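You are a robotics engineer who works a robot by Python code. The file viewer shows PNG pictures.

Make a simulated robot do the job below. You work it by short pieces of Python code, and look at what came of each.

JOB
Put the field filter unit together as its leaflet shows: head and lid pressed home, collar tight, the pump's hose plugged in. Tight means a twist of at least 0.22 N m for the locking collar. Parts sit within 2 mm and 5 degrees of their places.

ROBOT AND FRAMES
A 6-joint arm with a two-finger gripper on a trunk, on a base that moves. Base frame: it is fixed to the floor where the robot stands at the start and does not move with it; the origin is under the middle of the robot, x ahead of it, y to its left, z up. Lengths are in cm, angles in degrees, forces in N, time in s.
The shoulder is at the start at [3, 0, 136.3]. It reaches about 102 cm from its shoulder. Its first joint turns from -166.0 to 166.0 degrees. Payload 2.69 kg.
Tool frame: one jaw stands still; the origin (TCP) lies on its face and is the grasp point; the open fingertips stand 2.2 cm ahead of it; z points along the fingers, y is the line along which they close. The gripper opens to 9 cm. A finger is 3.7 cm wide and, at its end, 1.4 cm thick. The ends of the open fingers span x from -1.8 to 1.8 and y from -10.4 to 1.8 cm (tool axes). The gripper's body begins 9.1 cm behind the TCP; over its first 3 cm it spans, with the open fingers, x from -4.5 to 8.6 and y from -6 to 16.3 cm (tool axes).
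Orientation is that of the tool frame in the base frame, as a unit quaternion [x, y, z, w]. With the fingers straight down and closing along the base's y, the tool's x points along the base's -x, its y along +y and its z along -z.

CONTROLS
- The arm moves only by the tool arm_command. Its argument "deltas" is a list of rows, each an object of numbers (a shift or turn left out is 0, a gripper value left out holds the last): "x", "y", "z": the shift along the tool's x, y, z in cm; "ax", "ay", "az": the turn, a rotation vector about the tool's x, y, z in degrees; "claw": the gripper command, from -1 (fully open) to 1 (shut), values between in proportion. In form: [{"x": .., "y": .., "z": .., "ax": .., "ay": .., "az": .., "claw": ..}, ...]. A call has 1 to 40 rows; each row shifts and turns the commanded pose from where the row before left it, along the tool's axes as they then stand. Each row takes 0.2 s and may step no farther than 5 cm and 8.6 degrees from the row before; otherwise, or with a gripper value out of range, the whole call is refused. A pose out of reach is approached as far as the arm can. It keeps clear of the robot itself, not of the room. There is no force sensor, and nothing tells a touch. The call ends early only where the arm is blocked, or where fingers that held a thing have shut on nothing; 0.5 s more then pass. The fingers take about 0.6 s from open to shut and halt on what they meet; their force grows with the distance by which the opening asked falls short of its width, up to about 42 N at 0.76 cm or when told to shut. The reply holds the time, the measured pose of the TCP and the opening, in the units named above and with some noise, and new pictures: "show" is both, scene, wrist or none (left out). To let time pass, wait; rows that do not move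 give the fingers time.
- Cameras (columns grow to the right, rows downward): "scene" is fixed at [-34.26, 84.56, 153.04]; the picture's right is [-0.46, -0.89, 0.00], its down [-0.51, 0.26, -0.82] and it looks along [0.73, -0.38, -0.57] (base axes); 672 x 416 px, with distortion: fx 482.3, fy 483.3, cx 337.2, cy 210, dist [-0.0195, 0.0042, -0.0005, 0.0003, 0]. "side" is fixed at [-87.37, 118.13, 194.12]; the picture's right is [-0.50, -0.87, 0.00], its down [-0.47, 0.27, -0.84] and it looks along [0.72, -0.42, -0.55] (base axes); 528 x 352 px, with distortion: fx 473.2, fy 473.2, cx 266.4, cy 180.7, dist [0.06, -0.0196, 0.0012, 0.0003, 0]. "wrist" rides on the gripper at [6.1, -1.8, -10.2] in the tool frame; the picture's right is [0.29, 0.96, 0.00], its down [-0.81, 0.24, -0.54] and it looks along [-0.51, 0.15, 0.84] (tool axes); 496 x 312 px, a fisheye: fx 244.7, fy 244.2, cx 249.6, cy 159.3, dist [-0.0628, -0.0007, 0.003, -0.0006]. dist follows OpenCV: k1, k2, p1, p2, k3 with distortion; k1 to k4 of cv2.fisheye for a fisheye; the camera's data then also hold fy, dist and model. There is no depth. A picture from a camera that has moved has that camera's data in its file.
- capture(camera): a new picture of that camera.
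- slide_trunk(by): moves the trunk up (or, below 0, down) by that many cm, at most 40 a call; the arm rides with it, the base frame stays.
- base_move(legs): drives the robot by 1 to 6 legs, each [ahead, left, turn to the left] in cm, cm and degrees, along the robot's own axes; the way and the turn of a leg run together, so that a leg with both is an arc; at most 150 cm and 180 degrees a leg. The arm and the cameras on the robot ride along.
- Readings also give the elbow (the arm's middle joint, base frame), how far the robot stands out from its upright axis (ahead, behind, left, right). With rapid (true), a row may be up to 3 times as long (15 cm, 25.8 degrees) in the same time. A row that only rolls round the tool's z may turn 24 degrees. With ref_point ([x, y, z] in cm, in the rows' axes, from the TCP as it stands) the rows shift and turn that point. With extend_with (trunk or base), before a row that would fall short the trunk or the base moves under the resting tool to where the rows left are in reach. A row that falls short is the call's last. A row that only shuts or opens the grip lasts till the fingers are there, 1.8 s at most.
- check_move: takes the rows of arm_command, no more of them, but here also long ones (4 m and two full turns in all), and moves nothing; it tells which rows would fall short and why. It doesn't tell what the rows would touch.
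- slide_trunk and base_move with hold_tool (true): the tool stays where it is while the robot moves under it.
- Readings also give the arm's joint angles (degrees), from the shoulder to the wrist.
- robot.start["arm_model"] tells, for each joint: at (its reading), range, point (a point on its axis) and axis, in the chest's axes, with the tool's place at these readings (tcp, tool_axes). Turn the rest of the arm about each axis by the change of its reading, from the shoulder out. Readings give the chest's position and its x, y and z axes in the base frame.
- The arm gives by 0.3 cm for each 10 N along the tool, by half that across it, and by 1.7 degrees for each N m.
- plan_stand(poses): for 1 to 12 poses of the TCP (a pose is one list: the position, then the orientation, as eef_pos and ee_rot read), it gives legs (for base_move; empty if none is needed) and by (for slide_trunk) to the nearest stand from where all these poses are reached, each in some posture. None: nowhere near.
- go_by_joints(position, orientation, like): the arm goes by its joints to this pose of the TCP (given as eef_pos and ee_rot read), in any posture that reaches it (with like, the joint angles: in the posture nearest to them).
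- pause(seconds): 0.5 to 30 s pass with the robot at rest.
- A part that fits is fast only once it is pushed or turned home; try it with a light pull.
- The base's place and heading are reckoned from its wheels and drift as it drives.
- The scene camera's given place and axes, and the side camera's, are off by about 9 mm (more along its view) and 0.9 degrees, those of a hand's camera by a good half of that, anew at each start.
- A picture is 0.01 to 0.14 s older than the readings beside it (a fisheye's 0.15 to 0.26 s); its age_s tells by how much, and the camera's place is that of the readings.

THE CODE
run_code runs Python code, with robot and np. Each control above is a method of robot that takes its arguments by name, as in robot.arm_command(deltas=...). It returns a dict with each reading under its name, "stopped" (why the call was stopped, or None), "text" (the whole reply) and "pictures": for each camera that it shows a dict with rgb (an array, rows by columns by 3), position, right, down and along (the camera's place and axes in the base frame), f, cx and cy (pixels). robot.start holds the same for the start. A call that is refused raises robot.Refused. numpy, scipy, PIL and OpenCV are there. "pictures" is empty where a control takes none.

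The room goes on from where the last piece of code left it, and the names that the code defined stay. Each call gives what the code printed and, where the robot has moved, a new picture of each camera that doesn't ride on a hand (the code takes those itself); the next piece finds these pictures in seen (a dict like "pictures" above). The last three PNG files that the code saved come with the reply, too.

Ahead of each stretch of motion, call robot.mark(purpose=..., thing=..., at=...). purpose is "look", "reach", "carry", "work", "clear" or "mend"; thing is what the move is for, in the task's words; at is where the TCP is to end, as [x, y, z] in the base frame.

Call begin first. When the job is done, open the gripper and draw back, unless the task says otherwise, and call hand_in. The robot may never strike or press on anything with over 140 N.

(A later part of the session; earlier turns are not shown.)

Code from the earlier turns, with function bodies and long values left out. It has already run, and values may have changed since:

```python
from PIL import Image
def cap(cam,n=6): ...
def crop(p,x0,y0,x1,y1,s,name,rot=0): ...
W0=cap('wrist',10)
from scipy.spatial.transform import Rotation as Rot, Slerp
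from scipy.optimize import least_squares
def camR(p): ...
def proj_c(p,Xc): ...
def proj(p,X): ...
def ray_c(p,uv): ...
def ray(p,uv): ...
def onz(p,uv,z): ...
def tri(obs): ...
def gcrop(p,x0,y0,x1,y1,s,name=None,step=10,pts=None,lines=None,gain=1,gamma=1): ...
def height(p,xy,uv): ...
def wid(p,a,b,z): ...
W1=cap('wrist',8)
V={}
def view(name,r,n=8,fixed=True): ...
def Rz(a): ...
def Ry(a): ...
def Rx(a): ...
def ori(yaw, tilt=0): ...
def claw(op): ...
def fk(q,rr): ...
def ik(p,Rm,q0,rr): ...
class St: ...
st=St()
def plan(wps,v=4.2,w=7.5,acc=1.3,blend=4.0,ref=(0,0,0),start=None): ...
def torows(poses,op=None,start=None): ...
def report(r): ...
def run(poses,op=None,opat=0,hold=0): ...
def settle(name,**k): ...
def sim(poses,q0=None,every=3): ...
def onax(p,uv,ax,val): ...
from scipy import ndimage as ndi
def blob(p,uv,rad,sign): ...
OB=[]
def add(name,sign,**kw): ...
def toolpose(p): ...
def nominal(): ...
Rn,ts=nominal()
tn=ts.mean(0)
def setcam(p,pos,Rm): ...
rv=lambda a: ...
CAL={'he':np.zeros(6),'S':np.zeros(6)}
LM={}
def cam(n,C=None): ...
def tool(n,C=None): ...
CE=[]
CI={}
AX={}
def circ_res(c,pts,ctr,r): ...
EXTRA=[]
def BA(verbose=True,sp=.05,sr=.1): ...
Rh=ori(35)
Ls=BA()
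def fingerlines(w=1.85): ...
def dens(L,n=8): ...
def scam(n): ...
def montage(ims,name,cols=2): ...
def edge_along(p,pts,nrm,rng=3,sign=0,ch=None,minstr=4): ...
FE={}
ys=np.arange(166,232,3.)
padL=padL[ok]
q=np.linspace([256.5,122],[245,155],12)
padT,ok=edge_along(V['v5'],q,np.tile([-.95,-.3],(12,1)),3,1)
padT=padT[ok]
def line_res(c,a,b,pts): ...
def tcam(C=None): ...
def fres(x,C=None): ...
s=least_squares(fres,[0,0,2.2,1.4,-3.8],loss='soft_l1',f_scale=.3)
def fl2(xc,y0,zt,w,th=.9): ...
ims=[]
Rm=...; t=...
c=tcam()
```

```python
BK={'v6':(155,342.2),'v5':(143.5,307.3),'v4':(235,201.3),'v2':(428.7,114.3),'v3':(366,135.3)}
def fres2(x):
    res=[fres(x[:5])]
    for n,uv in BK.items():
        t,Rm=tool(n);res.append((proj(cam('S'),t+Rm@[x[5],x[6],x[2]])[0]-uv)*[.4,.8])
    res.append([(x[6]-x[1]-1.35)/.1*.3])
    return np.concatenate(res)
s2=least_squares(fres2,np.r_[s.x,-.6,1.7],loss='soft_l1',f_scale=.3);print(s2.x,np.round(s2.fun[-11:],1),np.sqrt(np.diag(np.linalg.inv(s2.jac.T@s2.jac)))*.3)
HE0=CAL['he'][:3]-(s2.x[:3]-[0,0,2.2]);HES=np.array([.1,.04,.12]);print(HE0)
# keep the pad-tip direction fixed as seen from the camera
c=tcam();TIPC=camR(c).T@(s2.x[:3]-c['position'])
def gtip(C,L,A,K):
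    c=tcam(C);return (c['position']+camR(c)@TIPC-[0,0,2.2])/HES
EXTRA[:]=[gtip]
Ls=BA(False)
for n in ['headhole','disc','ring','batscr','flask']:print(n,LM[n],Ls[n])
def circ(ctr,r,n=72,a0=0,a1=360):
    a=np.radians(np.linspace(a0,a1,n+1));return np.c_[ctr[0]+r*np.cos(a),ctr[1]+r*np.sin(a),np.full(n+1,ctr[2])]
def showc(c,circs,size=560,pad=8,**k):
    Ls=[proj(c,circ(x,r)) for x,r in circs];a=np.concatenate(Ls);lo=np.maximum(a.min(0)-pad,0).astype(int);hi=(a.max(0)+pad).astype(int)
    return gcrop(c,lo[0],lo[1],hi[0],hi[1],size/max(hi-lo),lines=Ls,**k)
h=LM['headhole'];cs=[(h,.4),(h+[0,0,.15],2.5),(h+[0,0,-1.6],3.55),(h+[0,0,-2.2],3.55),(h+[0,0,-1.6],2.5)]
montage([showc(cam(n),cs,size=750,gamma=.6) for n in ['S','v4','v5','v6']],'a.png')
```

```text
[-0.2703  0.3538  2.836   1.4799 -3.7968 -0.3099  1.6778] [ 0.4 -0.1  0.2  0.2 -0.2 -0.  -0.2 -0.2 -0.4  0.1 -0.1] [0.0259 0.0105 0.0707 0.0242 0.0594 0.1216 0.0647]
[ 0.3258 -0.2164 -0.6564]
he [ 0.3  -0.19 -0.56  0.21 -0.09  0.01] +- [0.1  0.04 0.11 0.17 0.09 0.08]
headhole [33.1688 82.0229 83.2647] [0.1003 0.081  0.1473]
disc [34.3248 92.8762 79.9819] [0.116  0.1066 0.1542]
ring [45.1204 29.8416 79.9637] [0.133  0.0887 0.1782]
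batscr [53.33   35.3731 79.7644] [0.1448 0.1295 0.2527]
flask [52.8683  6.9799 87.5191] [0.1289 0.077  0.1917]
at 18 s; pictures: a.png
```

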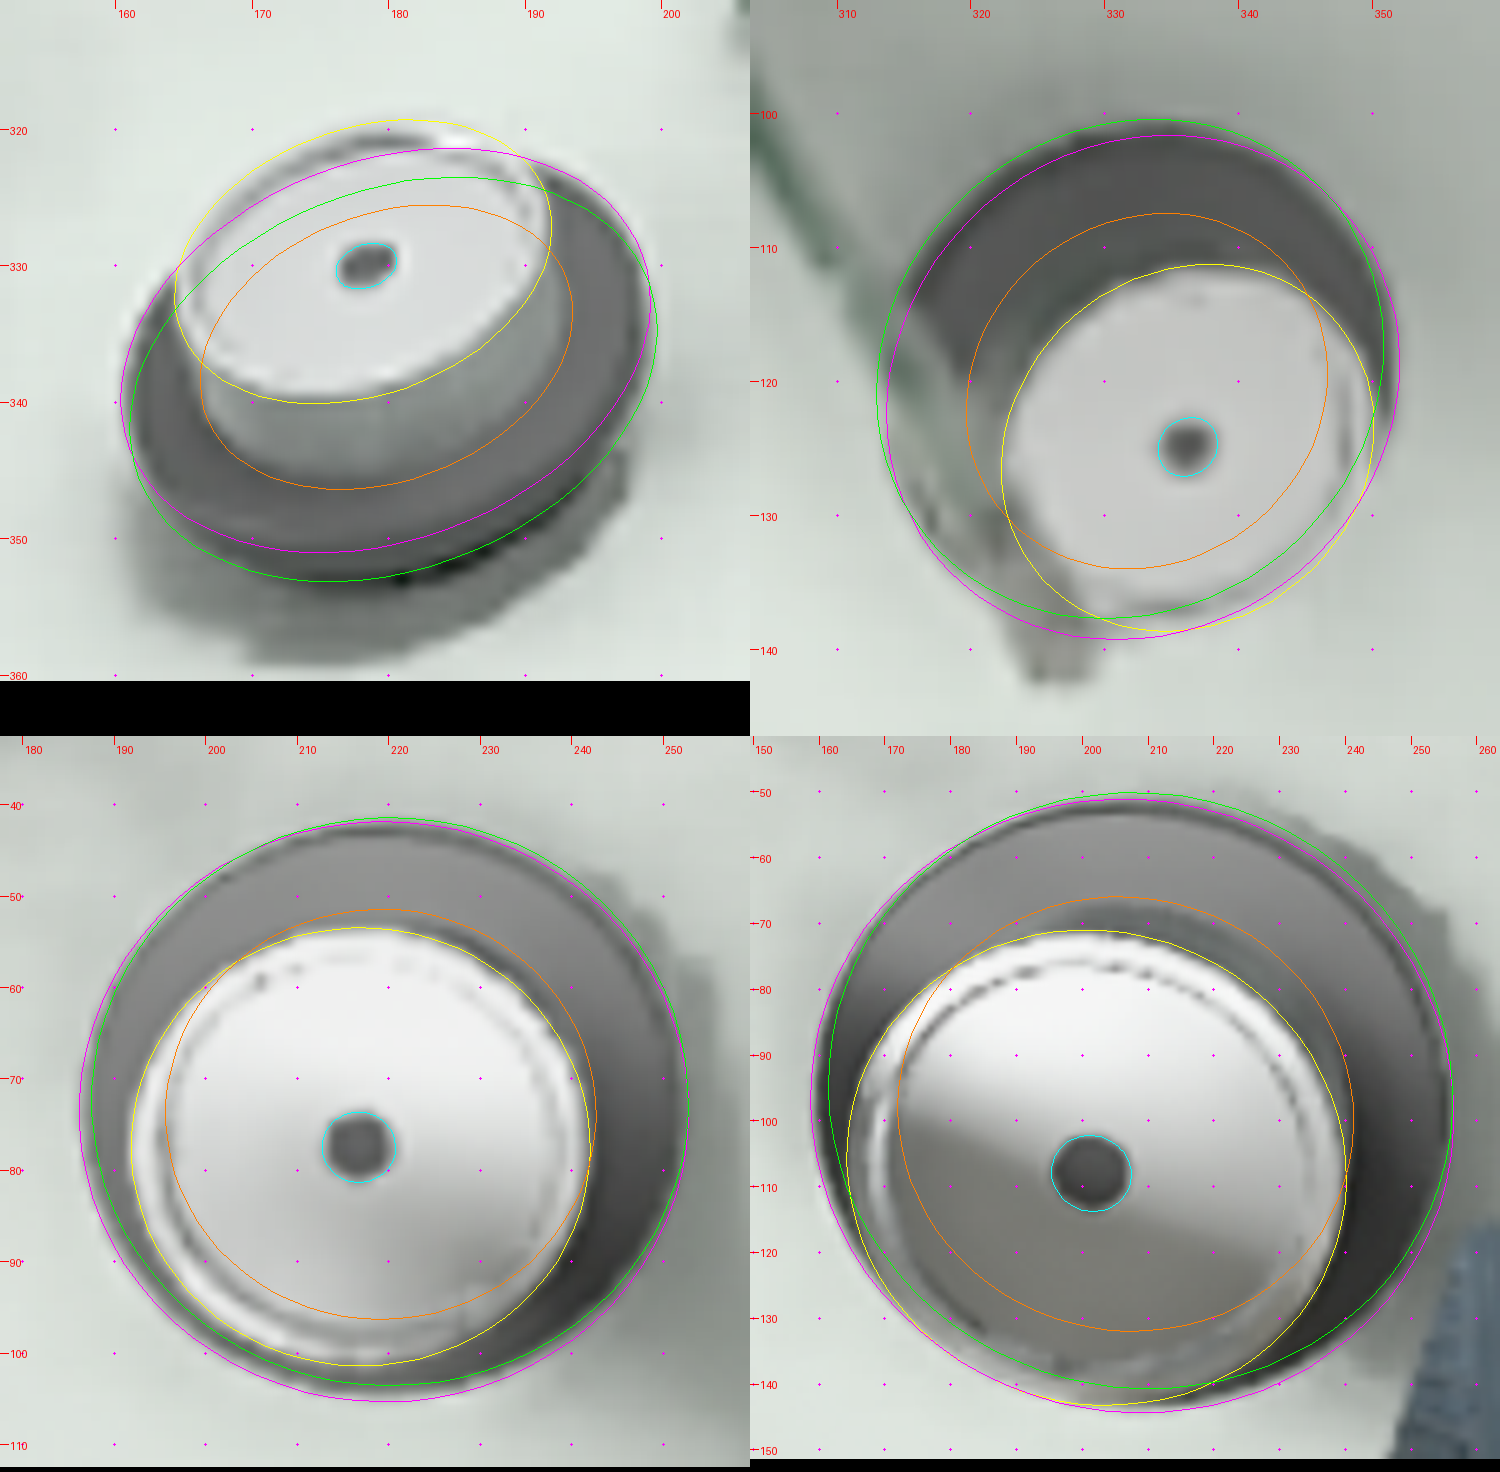

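```python
c=tcam()
a=dict(c);a['rgb']=V['v2']['rgb'];b=dict(c);b['rgb']=V['v5']['rgb']
montage([gcrop(a,25,80,145,265,6,gamma=.7,gain=2.5),gcrop(b,25,80,145,265,6,gamma=.7,gain=2.5)],'a.png')
ims=[]
for n in ['v2','v3','v4','v5']:
    cc=scam(n);t,Rm=tool(n);u,v=proj(cc,t+Rm@[0,-6,-1])[0].astype(int)
    ims.append(gcrop(cc,u-22,v-24,u+22,v+18,14,gamma=.8,gain=1.8))
montage(ims,'b.png')
for x in (1.0,1.5,1.85,2.2):print(x,onax(c,[(81,242),(94.5,177),(120,178),(92,129),(120,129.5),(83,105),(66,105)],0,x))
```

```text
1.0 [[  1.      -4.9517  -8.0126]
 [  1.      -5.7838  -5.4679]
 [  1.      -4.8948  -5.1236]
 [  1.      -7.6344  -2.7007]
 [  1.      -6.3604  -2.1542]
 [  1.      -9.6757  -0.698 ]
 [  1.     -10.7132  -1.1242]]
1.5 [[ 1.5    -4.6804 -8.2756]
 [ 1.5    -5.4359 -5.9652]
 [ 1.5    -4.6287 -5.6526]
 [ 1.5    -7.1161 -3.4527]
 [ 1.5    -5.9593 -2.9565]
 [ 1.5    -8.9694 -1.6345]
 [ 1.5    -9.9114 -2.0214]]
1.85 [[ 1.85   -4.4904 -8.4597]
 [ 1.85   -5.1923 -6.3133]
 [ 1.85   -4.4424 -6.0229]
 [ 1.85   -6.7532 -3.9792]
 [ 1.85   -5.6786 -3.5182]
 [ 1.85   -8.475  -2.29  ]
 [ 1.85   -9.3501 -2.6495]]
2.2 [[ 2.2    -4.3005 -8.6438]
 [ 2.2    -4.9487 -6.6614]
 [ 2.2    -4.2561 -6.3932]
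 [ 2.2    -6.3904 -4.5056]
 [ 2.2    -5.3978 -4.0799]
 [ 2.2    -7.9806 -2.9455]
 [ 2.2    -8.7888 -3.2776]]
at 18 s; pictures: a.png, b.png
```

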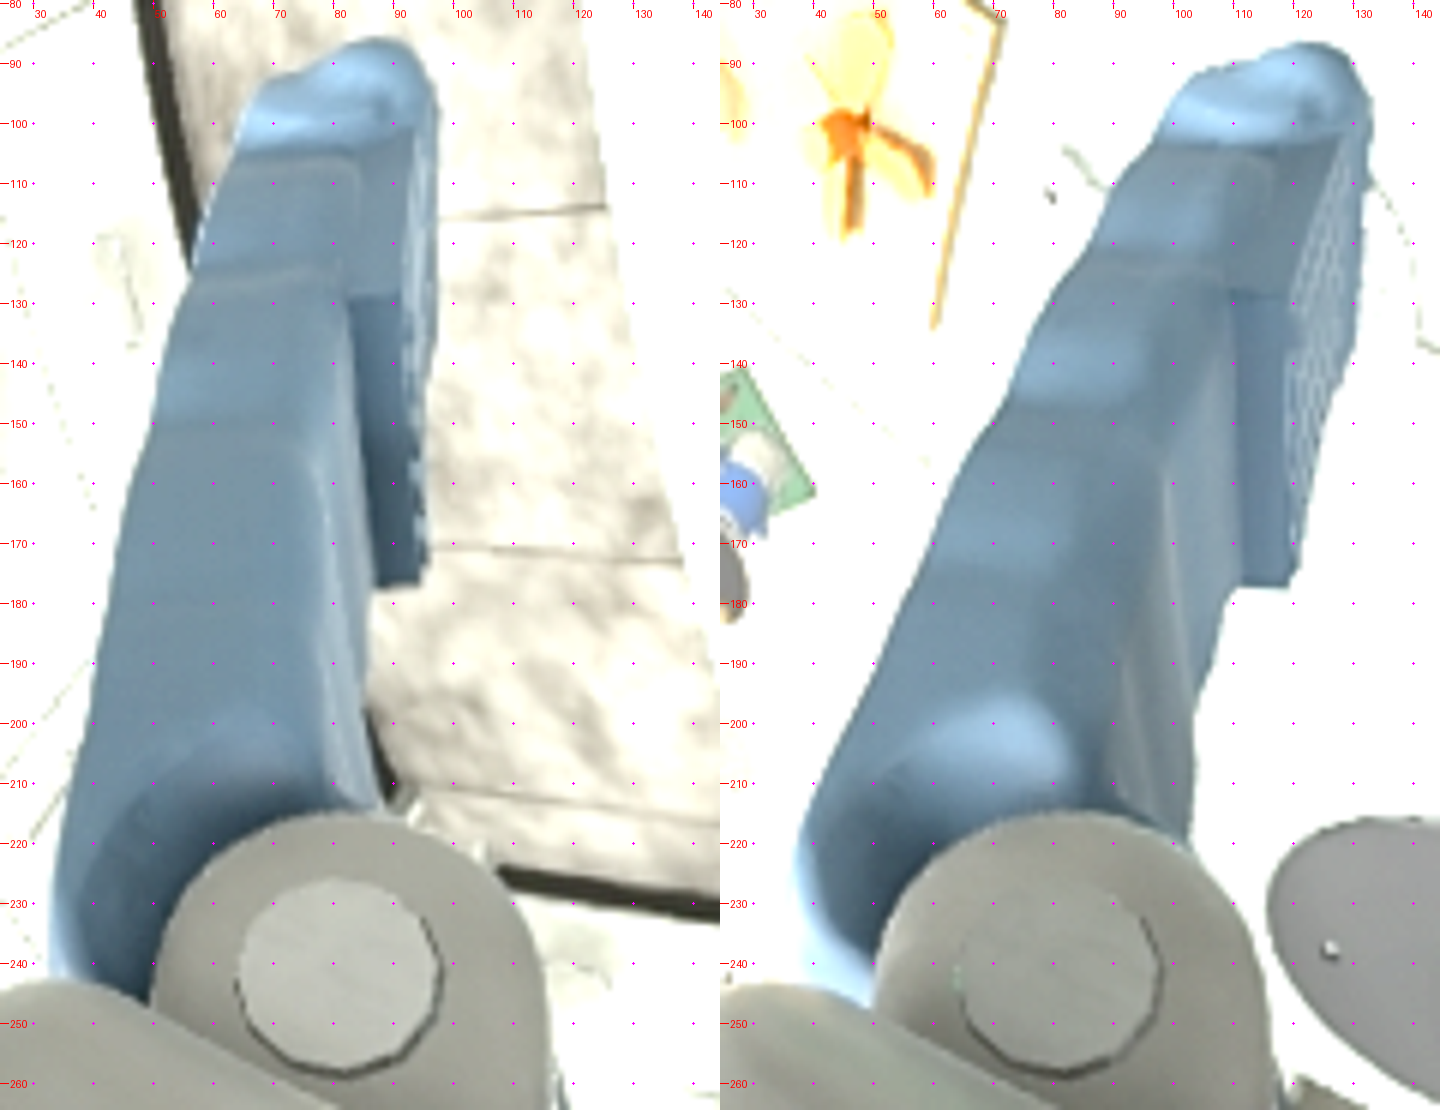

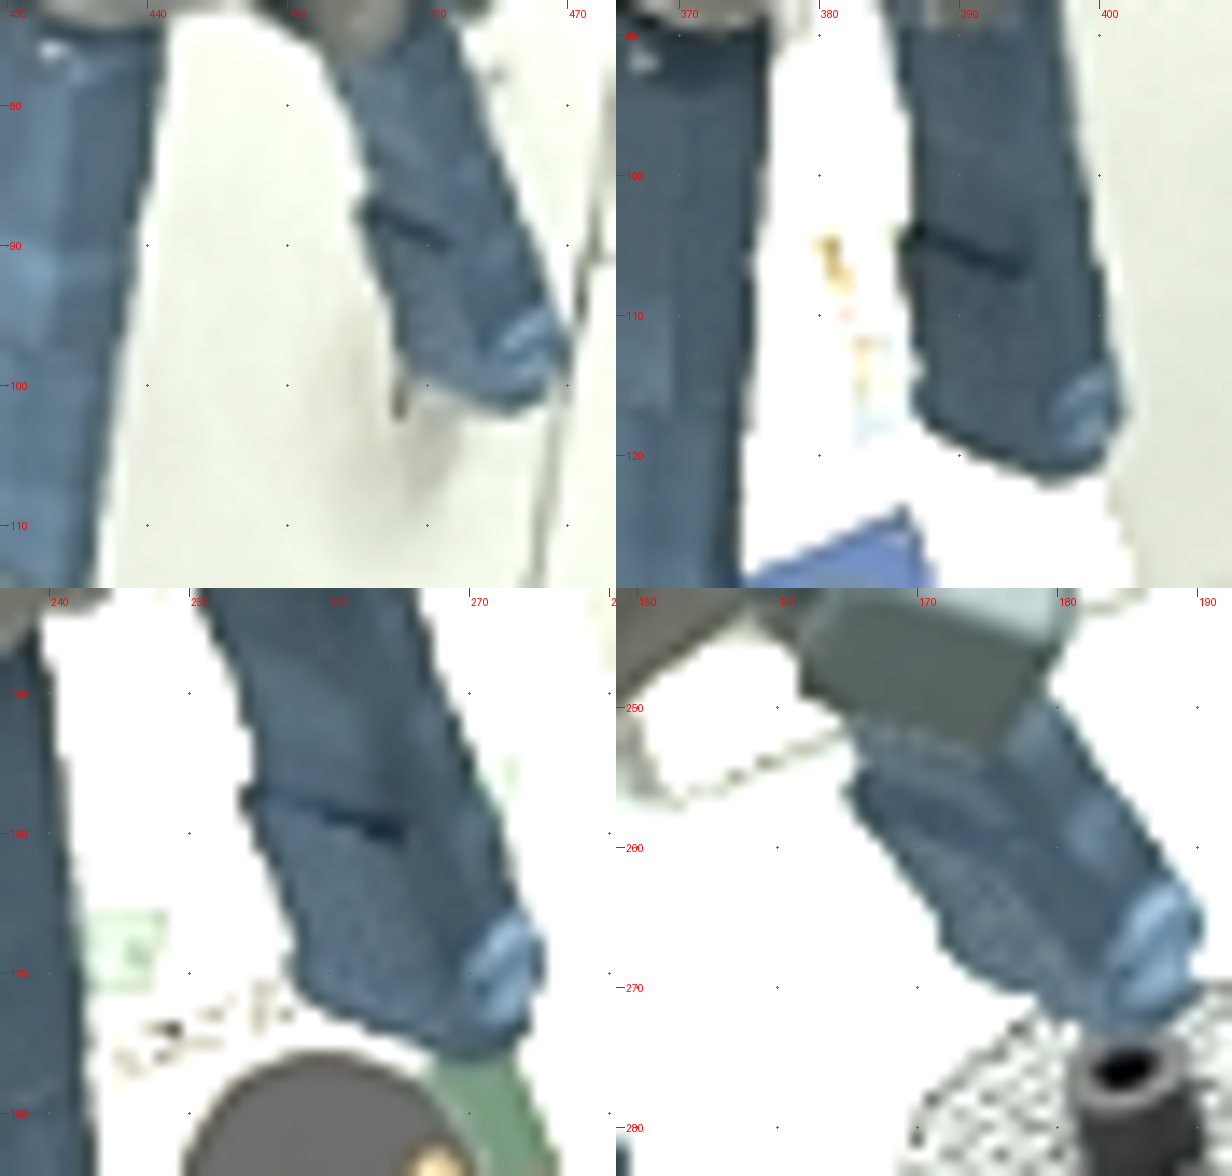

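```python
def mp(x,th,xx,s,dd=0):
    py,pz,d=x[:3];t=np.radians(th);u=np.array([0,-np.sin(t),np.cos(t)]);n=np.array([0,np.cos(t),np.sin(t)])
    return np.array([xx,py,pz])+(d+dd)*n+s*u
def mres(x):
    py,pz,d,cx,t9,t7,xa,xb,s0,s1=x;c=tcam();res=[proj(c,np.array([cx,py,pz]))[0]-(81,242)]
    for th,o in ((t9,[(91.5,128.5),(94.5,177),(97,138)]),(t7,[(119,128.5),(119.5,177.5),(130,138)])):
        res.append((proj(c,np.array([mp(x,th,xa,s0),mp(x,th,xb,s0),mp(x,th,xb,s1)]))-o).ravel()*[1,1,1,1,1,.4])
    for th,uv in ((t9,(93.5,101)),(t7,(127.5,102))): res.append(line_res(c,mp(x,th,xa,s0),mp(x,th,xa,s1),np.array([uv])))
    for n,th,o in (('v2',t9,[(461.5,90.5),(455.3,87.8),(458.3,98)]),('v3',t7,[(394.5,107.5),(386,104.5),(387,116)]),('v4',t7,[(265,160.6),(253.7,157.6),(257.7,170.5)]),('v5',t7,[(176,261),(165,256),(172.5,267)])):
        t,Rm=tool(n);res.append((proj(cam('S'),t+np.array([mp(x,th,xa,s0),mp(x,th,xb,s0),mp(x,th,xb,s1)])@Rm.T)-o).ravel()*[1,1,1,1,.5,.3])
    return np.concatenate(res)
s3=least_squares(mres,[-4.5,-8.4,1,1.8,30,18,1.3,-1.3,6,10]);MJ=s3.x;print(MJ,np.round(s3.fun,1),np.sqrt(np.diag(np.linalg.inv(s3.jac.T@s3.jac)))*.5)
for th in (MJ[4],MJ[5],15,10,5,0,-5,-10,-15,-20):print(round(th,1),mp(MJ,th,0,MJ[8])[1:],mp(MJ,th,0,MJ[9])[1:])
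```

```text
[-4.5511 -8.3994  0.1628  1.7368 29.9561 17.1283  1.3982 -1.2341  5.8634
  9.572 ] [ 0.  -0.  -0.8 -0.7  0.1 -0.1 -1.1 -0.5 -0.1  0.1 -0.1  0.1 -1.5 -0.2
 -1.5 -1.5 -0.6 -0.  -0.8 -0.6 -0.1 -0.1 -0.4 -0.1 -0.5 -0.6  0.4  0.3
  0.   0.2 -0.1 -0.5  0.6  0.2  0.3  0.4 -0.2  0.6  0.4  0.3] [0.2034 0.1981 0.1145 0.3756 0.4183 0.4189 0.049  0.0709 0.2521 0.2749]
30.0 [-7.3379 -3.238 ] [-9.1897 -0.0248]
17.1 [-6.1224 -2.7481] [-7.2146  0.796 ]
15 [-5.9114 -2.6937] [-6.8713  0.8886]
10 [-5.409  -2.5968] [-6.053   1.0555]
5 [-4.9    -2.5441] [-5.2232  1.1504]
0 [-4.3883 -2.536 ] [-4.3883  1.1726]
-5 [-3.8779 -2.5725] [-3.5547  1.122 ]
-10 [-3.3726 -2.6534] [-2.7286  0.9989]
-15 [-2.8763 -2.7779] [-1.9165  0.8043]
-20 [-2.3928 -2.9453] [-1.1243  0.5397]
at 18 s; pictures: none, as the robot has not moved
```

```python
def corr(n):
    t,Rm=tool(n);st.dp=st.p-t;st.dR=st.R@Rm.T;print('cmd-true',np.round(st.dp,2),np.round(np.degrees(Rot.from_matrix(st.dR).as_rotvec()),2))
def C(p,Rm): return (np.array(p,float)+st.dp,st.dR@Rm)
corr('v6')
h=LM['headhole'];tg=np.r_[h[:2],h[2]-1.4+2.2+.08]+Rh@[0,2.45+.1,0];print(tg)
robot.mark(purpose='reach',thing='head',at=tg.tolist())
run(plan([C(tg,Rh)],v=1.2,acc=.6))
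p=settle('v7');c=cam('v7')
gcrop(c,100,60,320,220,6,'a.png',gamma=.7,lines=[proj(c,circ(h,.4)),proj(c,circ(h+[0,0,.22],2.45))])
gcrop(scam('v7'),140,300,220,370,12,'b.png',gamma=.7)
```

```text
cmd-true [0.12 0.15 0.07] [0.26 0.28 0.09]
[31.7062 84.1117 84.1447]
t 20.0 pos [31.63, 84.26, 84.14] err [-0.2  -0.   -0.07] rot err [ 0.1  -0.29 -0.07] open 7.01 q [-63.3, 64.2, 0.0, 87.3, 0.2, 28.0, 28.6]  
v7 pos [31.64, 84.27, 84.15] err [-0.19  0.01 -0.06] rot [ 0.09 -0.24 -0.18] open 7.01
at 21 s; pictures: scene, side, a.png, b.png
```

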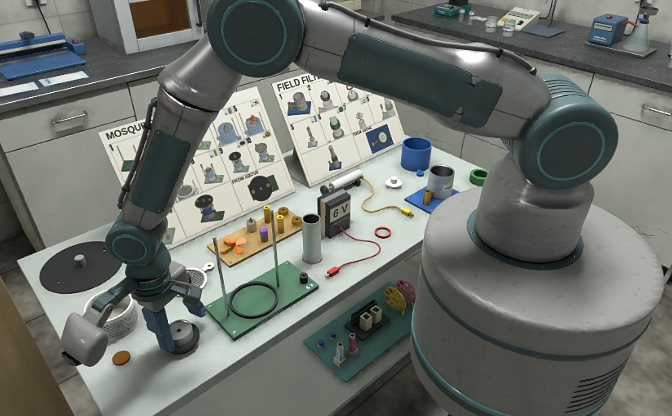

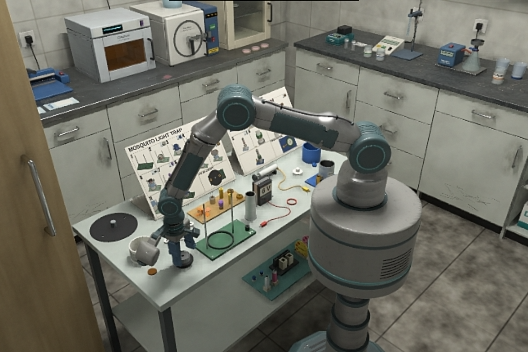

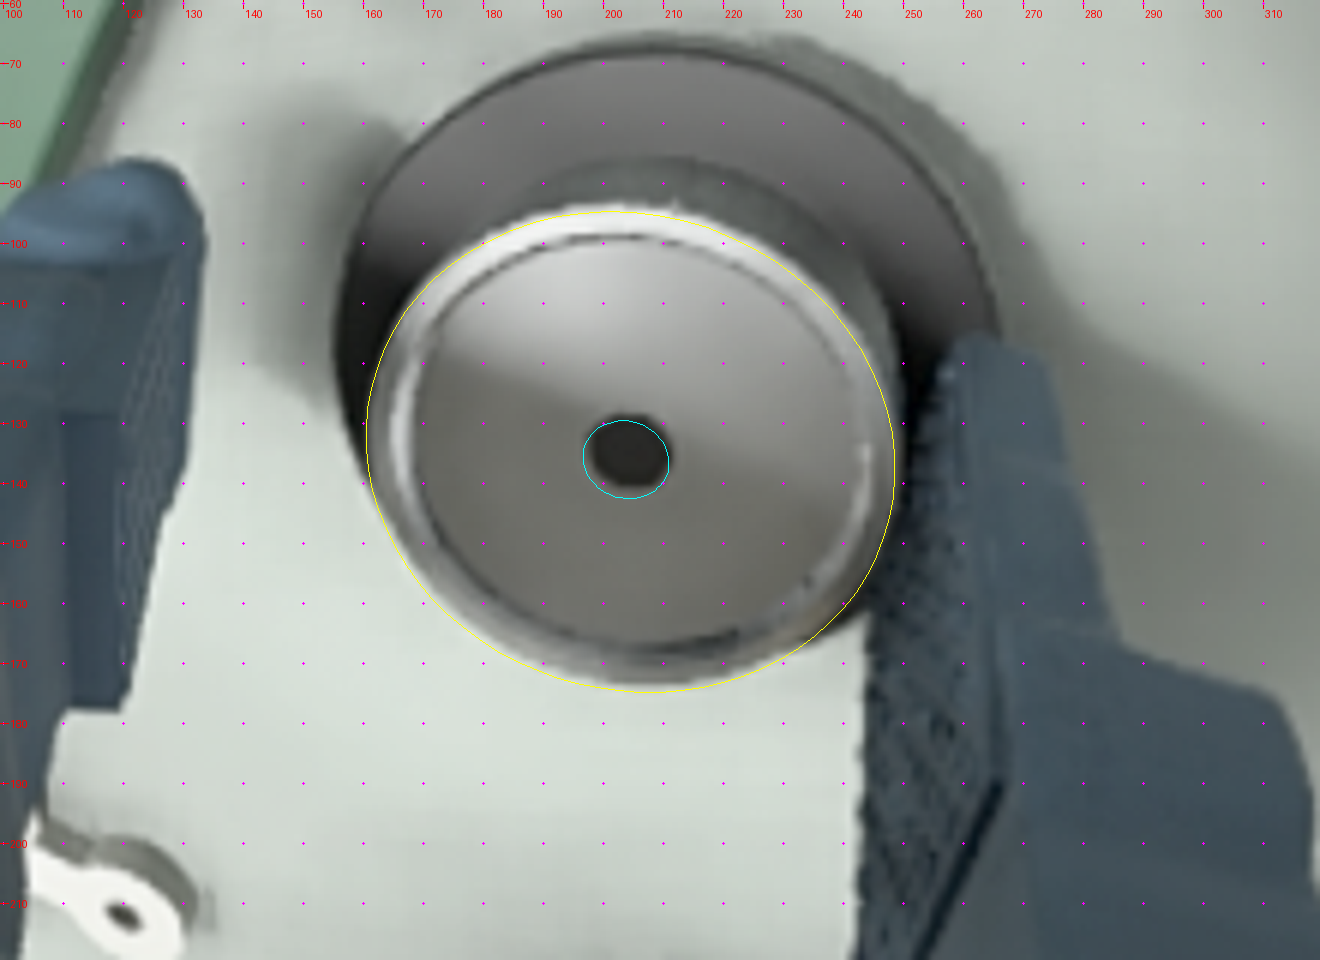

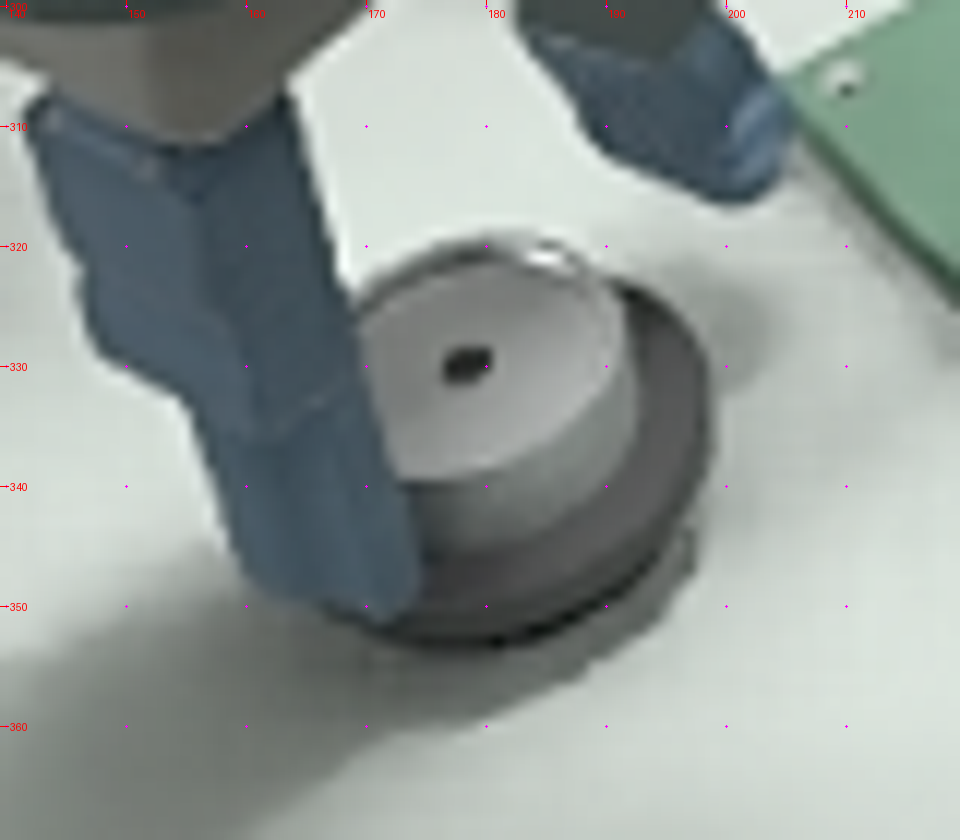

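```python
def grip(op):
    r=robot.arm_command(deltas=[{'claw':claw(op)}]);st.r=r;st.op=op;report(r);return r
grip(3.6)
p=settle('v8');c=cam('v8')
gcrop(c,100,60,320,220,6,'a.png',gamma=.7)
gcrop(scam('v8'),140,300,220,370,12,'b.png',gamma=.7)
for n in ('v7','v8'):
    uv=blob(V[n],(204.5 if n=='v7' else 207,135),9,-1);print(uv,onax(tcam(),uv,2,0.88))
```

```text
t 21.3 pos [31.71, 84.17, 84.35] err [-0.12 -0.09  0.14] rot err [-0.04 -0.21 -0.18] open 4.7 q [-63.3, 64.1, 0.0, 87.3, 0.4, 28.2, 28.4]  
v8 pos [31.71, 84.16, 84.34] err [-0.12 -0.1   0.13] rot [ 0.04 -0.1  -0.27] open 4.7
[204.5364 134.9233] [[ 0.1191 -2.6846  0.88  ]]
[209.0917 135.1405] [[ 0.1753 -2.4384  0.88  ]]
at 22 s; pictures: scene, side, a.png, b.png
```

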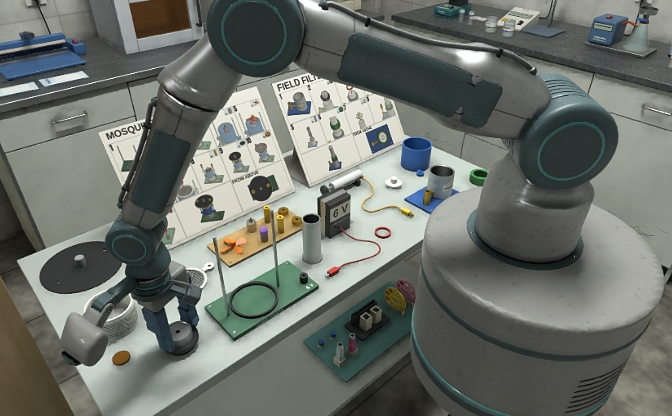

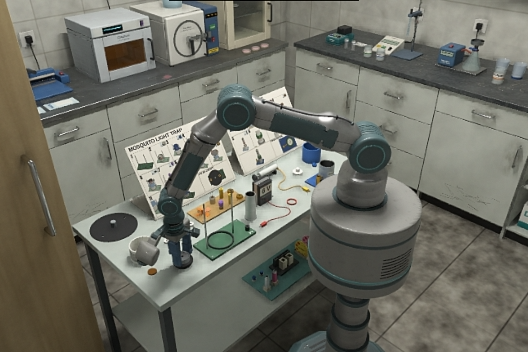

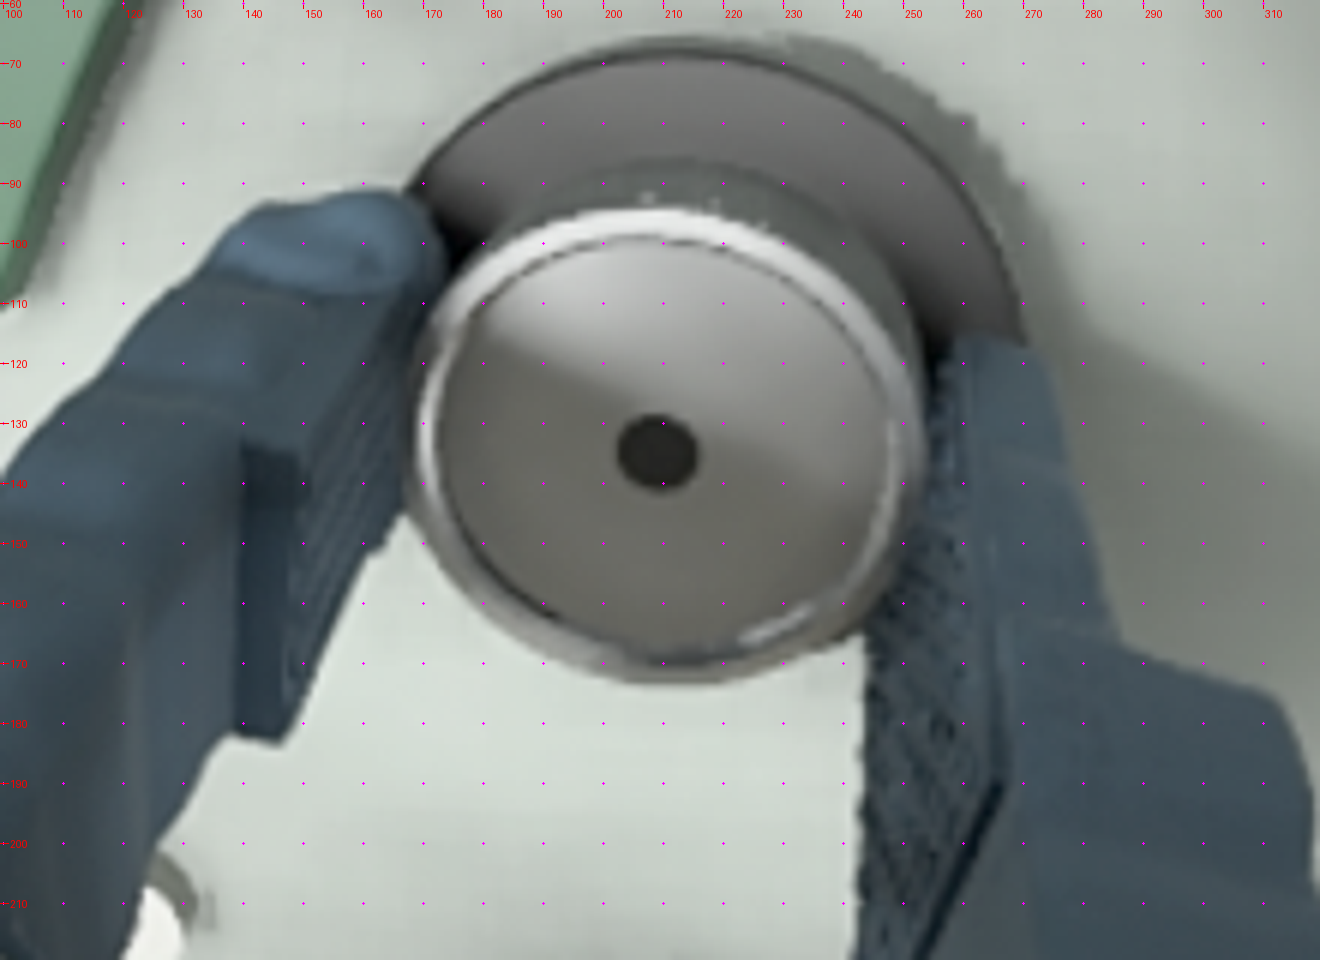

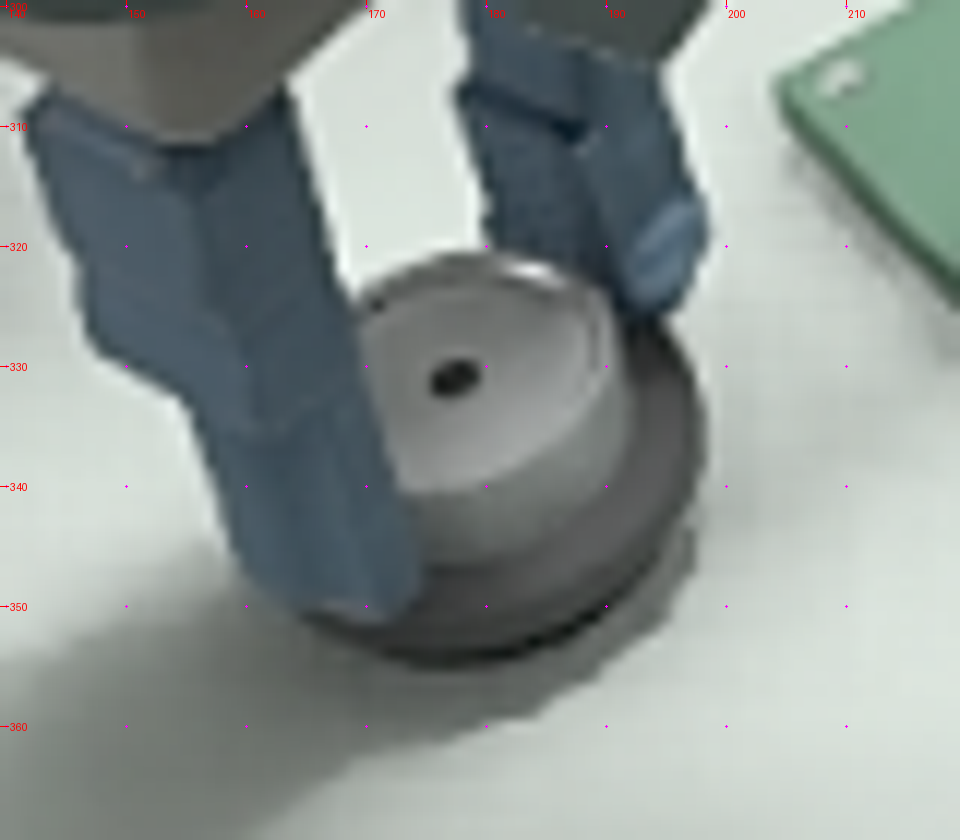

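```python
F=LM['flask'].copy();Rf=ori(-30);hd=np.array([0.17,-2.44,0.88])
robot.mark(purpose='carry',thing='head',at=(np.r_[F[:2],89.7]-Rf@hd).tolist())
p0=st.p.copy()
run(plan([(np.r_[p0[:2],108.5],Rh),((42,50,108.5),ori(0)),((50,21,105),ori(-24))],blend=4))
p=settle('v9');gcrop(p,0,0,496,312,3,'a.png',step=20)
c=scam('v9');t,Rm=tool('v9');x=t+Rm@hd
showc(c,[(x+[0,0,.22],2.45),(x+[0,0,-1.4],3.45),(x+[0,0,-2.2],3.45),(x+[0,0,-3.6],3.0)],size=900,pad=14,gamma=.6).save('b.png')
print(blob(p,(209,135),9,-1))
```

```text
t 28.0 pos [49.84, 20.94, 104.91] err [-0.16 -0.06 -0.09] rot err [-0.05 -0.22 -0.01] open 4.7 q [12.3, 28.4, 0.0, 120.9, 0.1, 30.4, 11.9]  
v9 pos [49.83, 20.94, 104.91] err [-0.17 -0.06 -0.09] rot [ 0.1  -0.04  0.02] open 4.7
[209.3415 134.2222]
at 28 s; pictures: scene, side, a.png, b.png
```

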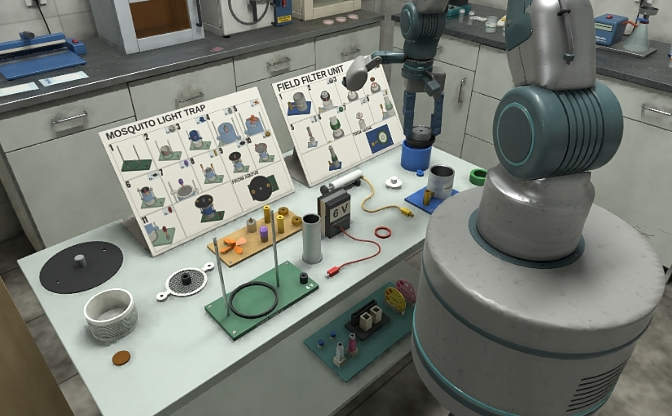

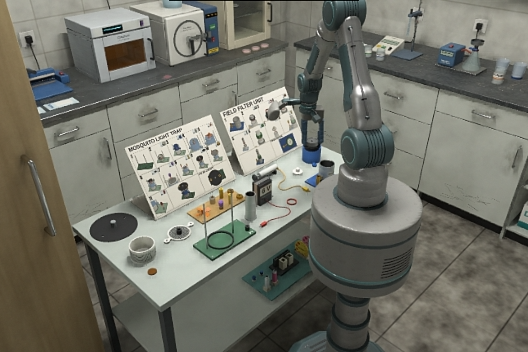

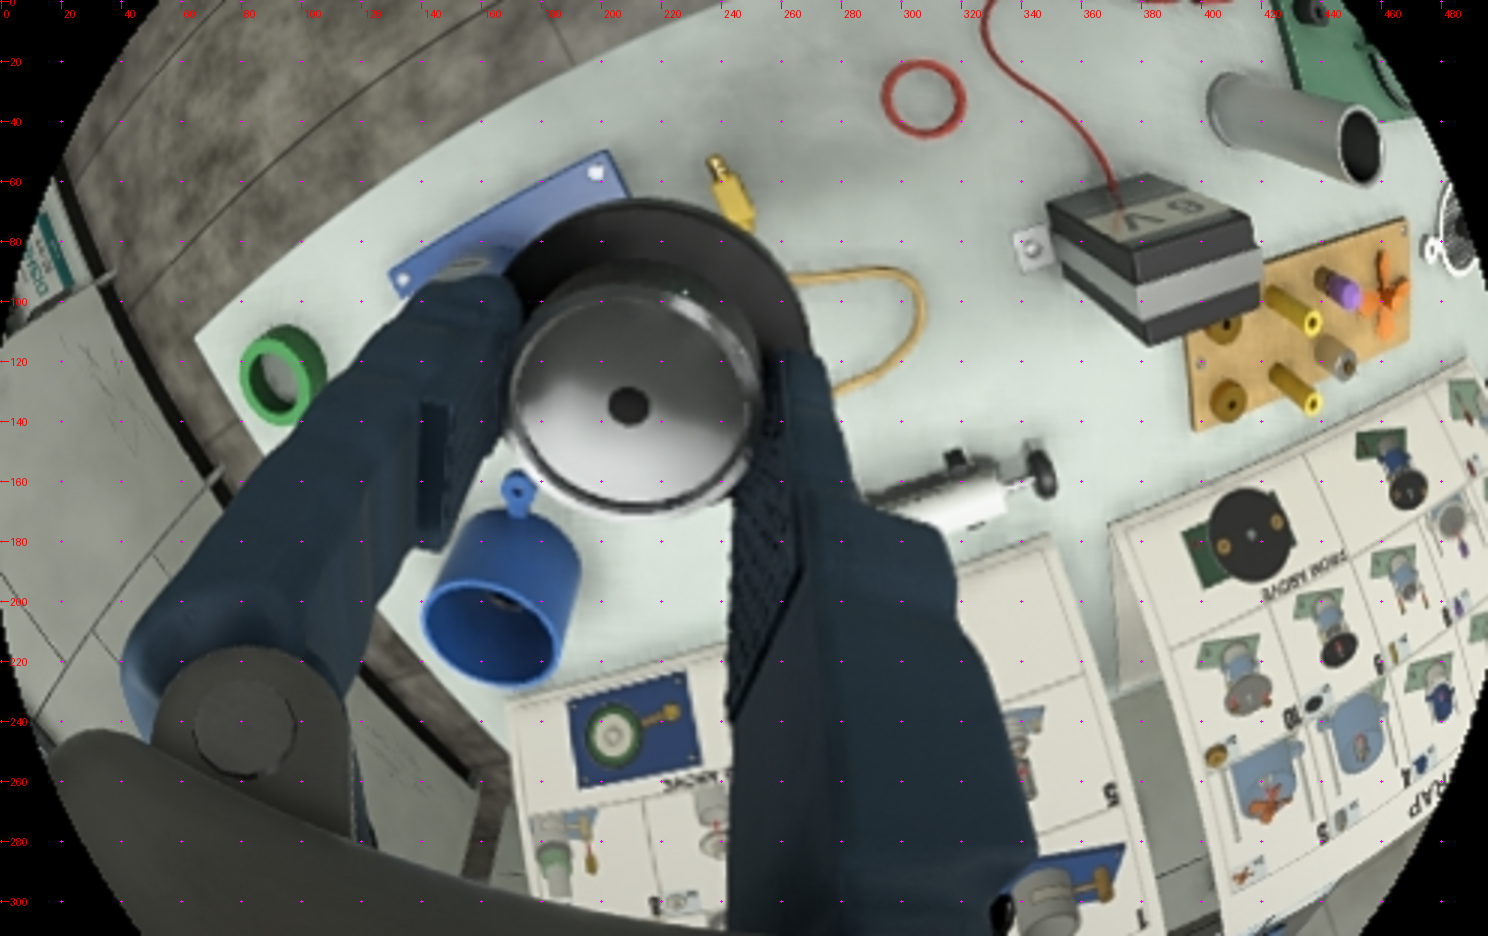

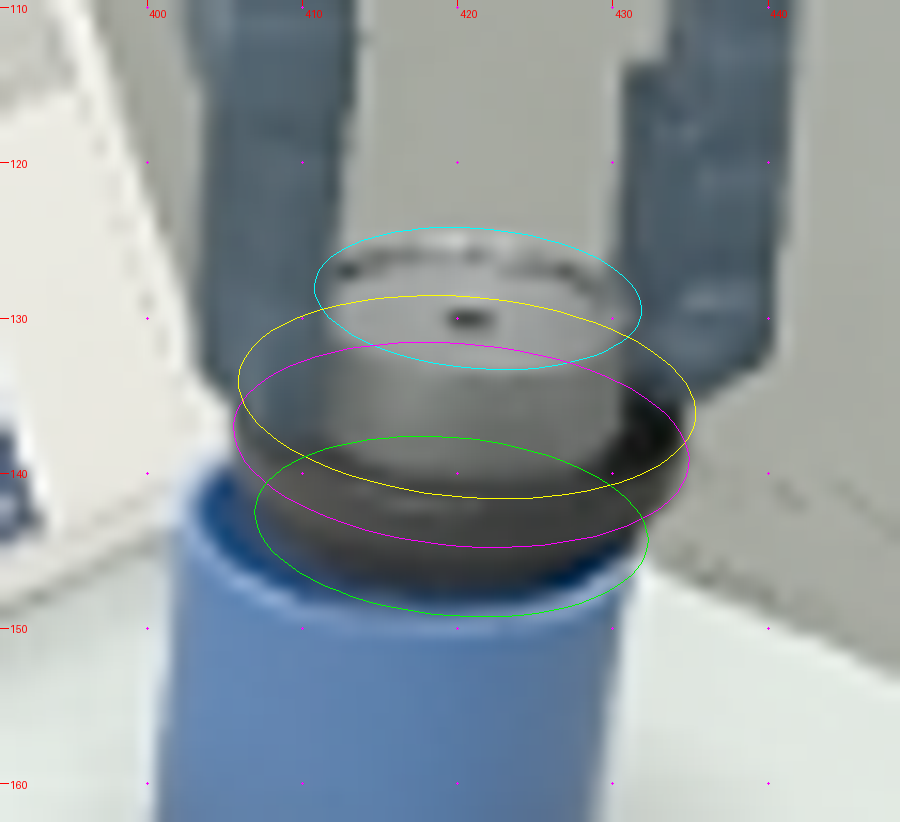

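```python
import inspect
PRI={}
def BA(verbose=True,sp=.06,sr=.1,last=None):
    names=[n for n in dict.fromkeys(o[0] for o in OB) if sum(o[0]==n for o in OB)>1]
    vs=[n for n in V if n!='S' and (any(o[1]==n for o in OB) or any(o[1]==n for o in CE))]
    for n in names:
        if n not in LM: LM[n]=tri([(cam(o[1]),o[2]) for o in OB if o[0]==n])[0]
    cs=list(dict.fromkeys(o[0] for o in CE));axs=list(dict.fromkeys(CI[c][0] for c in cs))
    ks=['he','S']+vs
    x0=np.concatenate([CAL.get(k,np.zeros(6)) for k in ks]+[LM[n] for n in names]+[AX[a] for a in axs]+[CI[c][1:] for c in cs])
    def un(x):
        C={k:x[6*i:6*i+6] for i,k in enumerate(ks)};o=6*len(ks)
        L={n:x[o+3*i:o+3*i+3] for i,n in enumerate(names)};o+=3*len(names)
        A={n:x[o+2*i:o+2*i+2] for i,n in enumerate(axs)};o+=2*len(axs)
        K={n:(CI[n][0],x[o+2*i],x[o+2*i+1]) for i,n in enumerate(cs)}
        return C,L,A,K
    Ci,Li,Ai,Ki=un(np.arange(len(x0)))
    byv={v:[o for o in OB if o[1]==v and o[0] in names] for v in ['S']+vs}
    cev={v:[o for o in CE if o[1]==v] for v in byv}
    def fv(x,v,show=False):
        C,L,A,K=un(x)
        if v is None: return np.concatenate([C['he']/[.4,.4,.4,.35,.35,.35]]+[g(C,L,A,K) for g in EXTRA])
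        a_,b_=PRI.get(v,(sp,sr));res=[C[v]/[a_,a_,a_,b_,b_,b_]];c=cam(v,C);os_=byv[v]
        if os_:
            e=proj(c,np.array([L[o[0]] for o in os_]))-np.array([o[2] for o in os_])
            if show: print(v,len(os_),'rms %.2f'%np.sqrt((e**2).mean()),[(o[0],np.round(k,1).tolist()) for o,k in zip(os_,e) if np.linalg.norm(k)>.8],np.round(C[v],2))
            e=(e/np.array([o[3] for o in os_])[:,None]).ravel();res.append(e/(1+(e/2.5)**2)**.25)
        for n,vv,pts in cev[v]:
            a,z,r_=K[n];e=circ_res(c,pts,np.r_[A[a],z],r_)
            if show: print('   ',n,len(pts),'mean %.2f rms %.2f'%(e.mean(),np.sqrt((e**2).mean())))
            e=e/(1+(e/.5)**2)**.25;res.append(e/.25*np.sqrt(5/max(len(e),30)))
        return np.concatenate(res)
    idx={None:np.arange(len(x0)) if len(EXTRA)>1 else Ci['he']}
    for v in byv: idx[v]=np.unique(np.concatenate([Ci['he'],Ci[v]]+[Li[o[0]] for o in byv[v]]+[np.r_[Ai[Ki[o[0]][0]],Ki[o[0]][1:]] for o in cev[v]])).astype(int)
    x=x0.copy()
    for it in range(8):
        H=np.eye(len(x))*1e-3;g=np.zeros(len(x))
        for v,ii in idx.items():
            f0=fv(x,v);J=np.zeros((len(f0),len(ii)))
            for j,i in enumerate(ii):
                x2=x.copy();x2[i]+=1e-4;J[:,j]=(fv(x2,v)-f0)/1e-4
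            H[np.ix_(ii,ii)]+=J.T@J;g[ii]+=J.T@f0
        d=-np.linalg.solve(H,g);x+=d*(.8 if it<2 else 1)
        if abs(d).max()<3e-3:break
    C_,L,A,K=un(x);CAL.update(C_);LM.update(L);AX.update(A);CI.update(K)
    Cs,Ls,As,Ks=un(np.sqrt(np.diag(np.linalg.inv(H))))
    for v in (byv if verbose else (last or [])): fv(x,v,True)
    print('he',np.round(C_['he'],2),'+-',np.round(Cs['he'],2))
    for c in cs: print(c,np.round(A[K[c][0]],2),'z %.2f r %.3f'%K[c][1:],'+-',np.round(As[K[c][0]],2),'%.2f %.3f'%Ks[c][1:])
    return Ls
PRI['S']=(1,.7)
for n,Wv,pr in (('w0',W0,(.7,.5)),('w1',W1,(.15,.2))):
    V[n]=Wv;Rm=camR(Wv)@Rn.T;Wv['tp']=(Wv['position']-Rm@tn,Rm);PRI[n]=pr
add('bLN',1,v9=(198.3,57,4),w1=(306.8,11,3),w0=(420.3,82,2))
add('bRN',1,v9=(134,92.5,3),w1=(238.7,6.3,3),w0=(380,72.2,2.5),S=(458.7,193.2,1.8))
add('bRF',1,v2=(233.7,52.5,3.5),w1=(238,46.3,3),w0=(374.2,106.5,2.5))
add('bLF',1,w1=(304.6,50,3))
add('ear',-1,v9=(172,163.7,1.8),w0=(364.3,133.2,1.6),w1=(232.7,79.8,0))
add('nut1',-1,v9=(408.3,107.7,2),w1=(417.3,120,1.3))
add('nut2',-1,v9=(410.3,134.5,2),w1=(411.5,140.7,1.3))
add('sp1',-1,v9=(437,107,1.6),w1=(437,127.5,1.2))
add('sp2',-1,v9=(437.2,134.3,1.5),v2=(454,173,1.2),w1=(430.5,148,1.2))
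add('ring',-1,v9=(307.5,32.5,0),w1=(379.3,38,0),w0=(454,101.5,0))
add('tubetop',-1,v9=(453.2,48.3,0),w1=(464,90.3,0))
add('batscr',1,v9=(343.7,82,0),w1=(385.3,81.3,0))
add('t1',1,v9=(400,120.5,0))
add('ge1',-1,v9=(477,82.7,1.3))
add('corner',1,v9=(64.3,112.3,0),w0=(296.5,32,0),S=(510.5,181,0))
add('cornerL',1,v3=(490.5,127,0),v4=(413.5,125.5,0),v5=(380.7,92.5,0),v6=(421,120.5,0))
add('port',1,w1=(303.3,24.6,0),w0=(423.8,98.2,0))
add('flask',1,w1=(263.5,27,0),w0=(408.3,102.5,0))
add('headhole',-1,v7=(204.5,135,9))
Ls=BA()
for n in ['flask','port','bLN','bLF','bRN','bRF','ring','corner','cornerL','disc','tubetop']:print(n,LM[n],Ls[n])
F=LM['flask'];montage([showc(cam(n),[(F,3.4),(F,3.1)],size=580,gamma=.8) for n in ['S','v2','v3','w0','w1']],'a.png',3)
```

```text
moved bRN S [462.3752 191.8517] (458.7, 193.2)
S 24 rms 0.22 [('flask', [-0.0, 0.9])] [ 0.26 -0.63  0.4  -0.39  0.28 -0.5 ]
v2 13 rms 0.20 [] [ 0.01 -0.01  0.01 -0.05 -0.02  0.04]
v3 19 rms 0.15 [] [-0.06  0.01  0.04 -0.01  0.    0.03]
v4 16 rms 0.15 [] [-0.06  0.01 -0.01  0.03  0.05  0.  ]
v5 8 rms 0.07 [] [-0.03 -0.02  0.01 -0.02  0.01  0.04]
v6 6 rms 0.12 [] [ 0.04  0.   -0.01  0.01  0.03 -0.03]
v7 1 rms 0.03 [] [ 0.04  0.    0.02 -0.   -0.    0.  ]
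v9 13 rms 0.11 [] [ 0.06  0.02 -0.07 -0.02 -0.04 -0.07]
w0 8 rms 0.18 [] [ 0.39  0.04 -0.12 -0.04  0.24  0.05]
w1 14 rms 0.11 [] [-0.03 -0.17  0.04 -0.1   0.03 -0.12]
he [ 0.32 -0.16 -0.61  0.31 -0.13  0.05] +- [0.09 0.04 0.11 0.14 0.08 0.07]
flask [52.768   6.9733 87.5703] [0.1067 0.0699 0.173 ]
port [49.9935 13.2265 84.7351] [0.1061 0.0688 0.1654]
bLN [46.837  13.7923 80.771 ] [0.1029 0.0576 0.1522]
bLF [54.3662 15.8454 80.7806] [0.1075 0.0626 0.1597]
bRN [50.0651  1.9888 80.7499] [0.1122 0.0749 0.1682]
bRF [57.6098  4.0934 80.7328] [0.1177 0.0702 0.2043]
ring [45.0294 29.8491 80.1004] [0.104  0.0719 0.1686]
corner [ 49.6416 -17.1293  79.6891] [0.1473 0.1483 0.2173]
cornerL [18.4105 95.6078 79.7038] [0.1404 0.2266 0.298 ]
disc [34.2567 92.8279 79.9988] [0.1027 0.0972 0.1522]
tubetop [44.4673 49.4237 90.9597] [0.0941 0.0766 0.1384]
at 28 s; pictures: a.png
```

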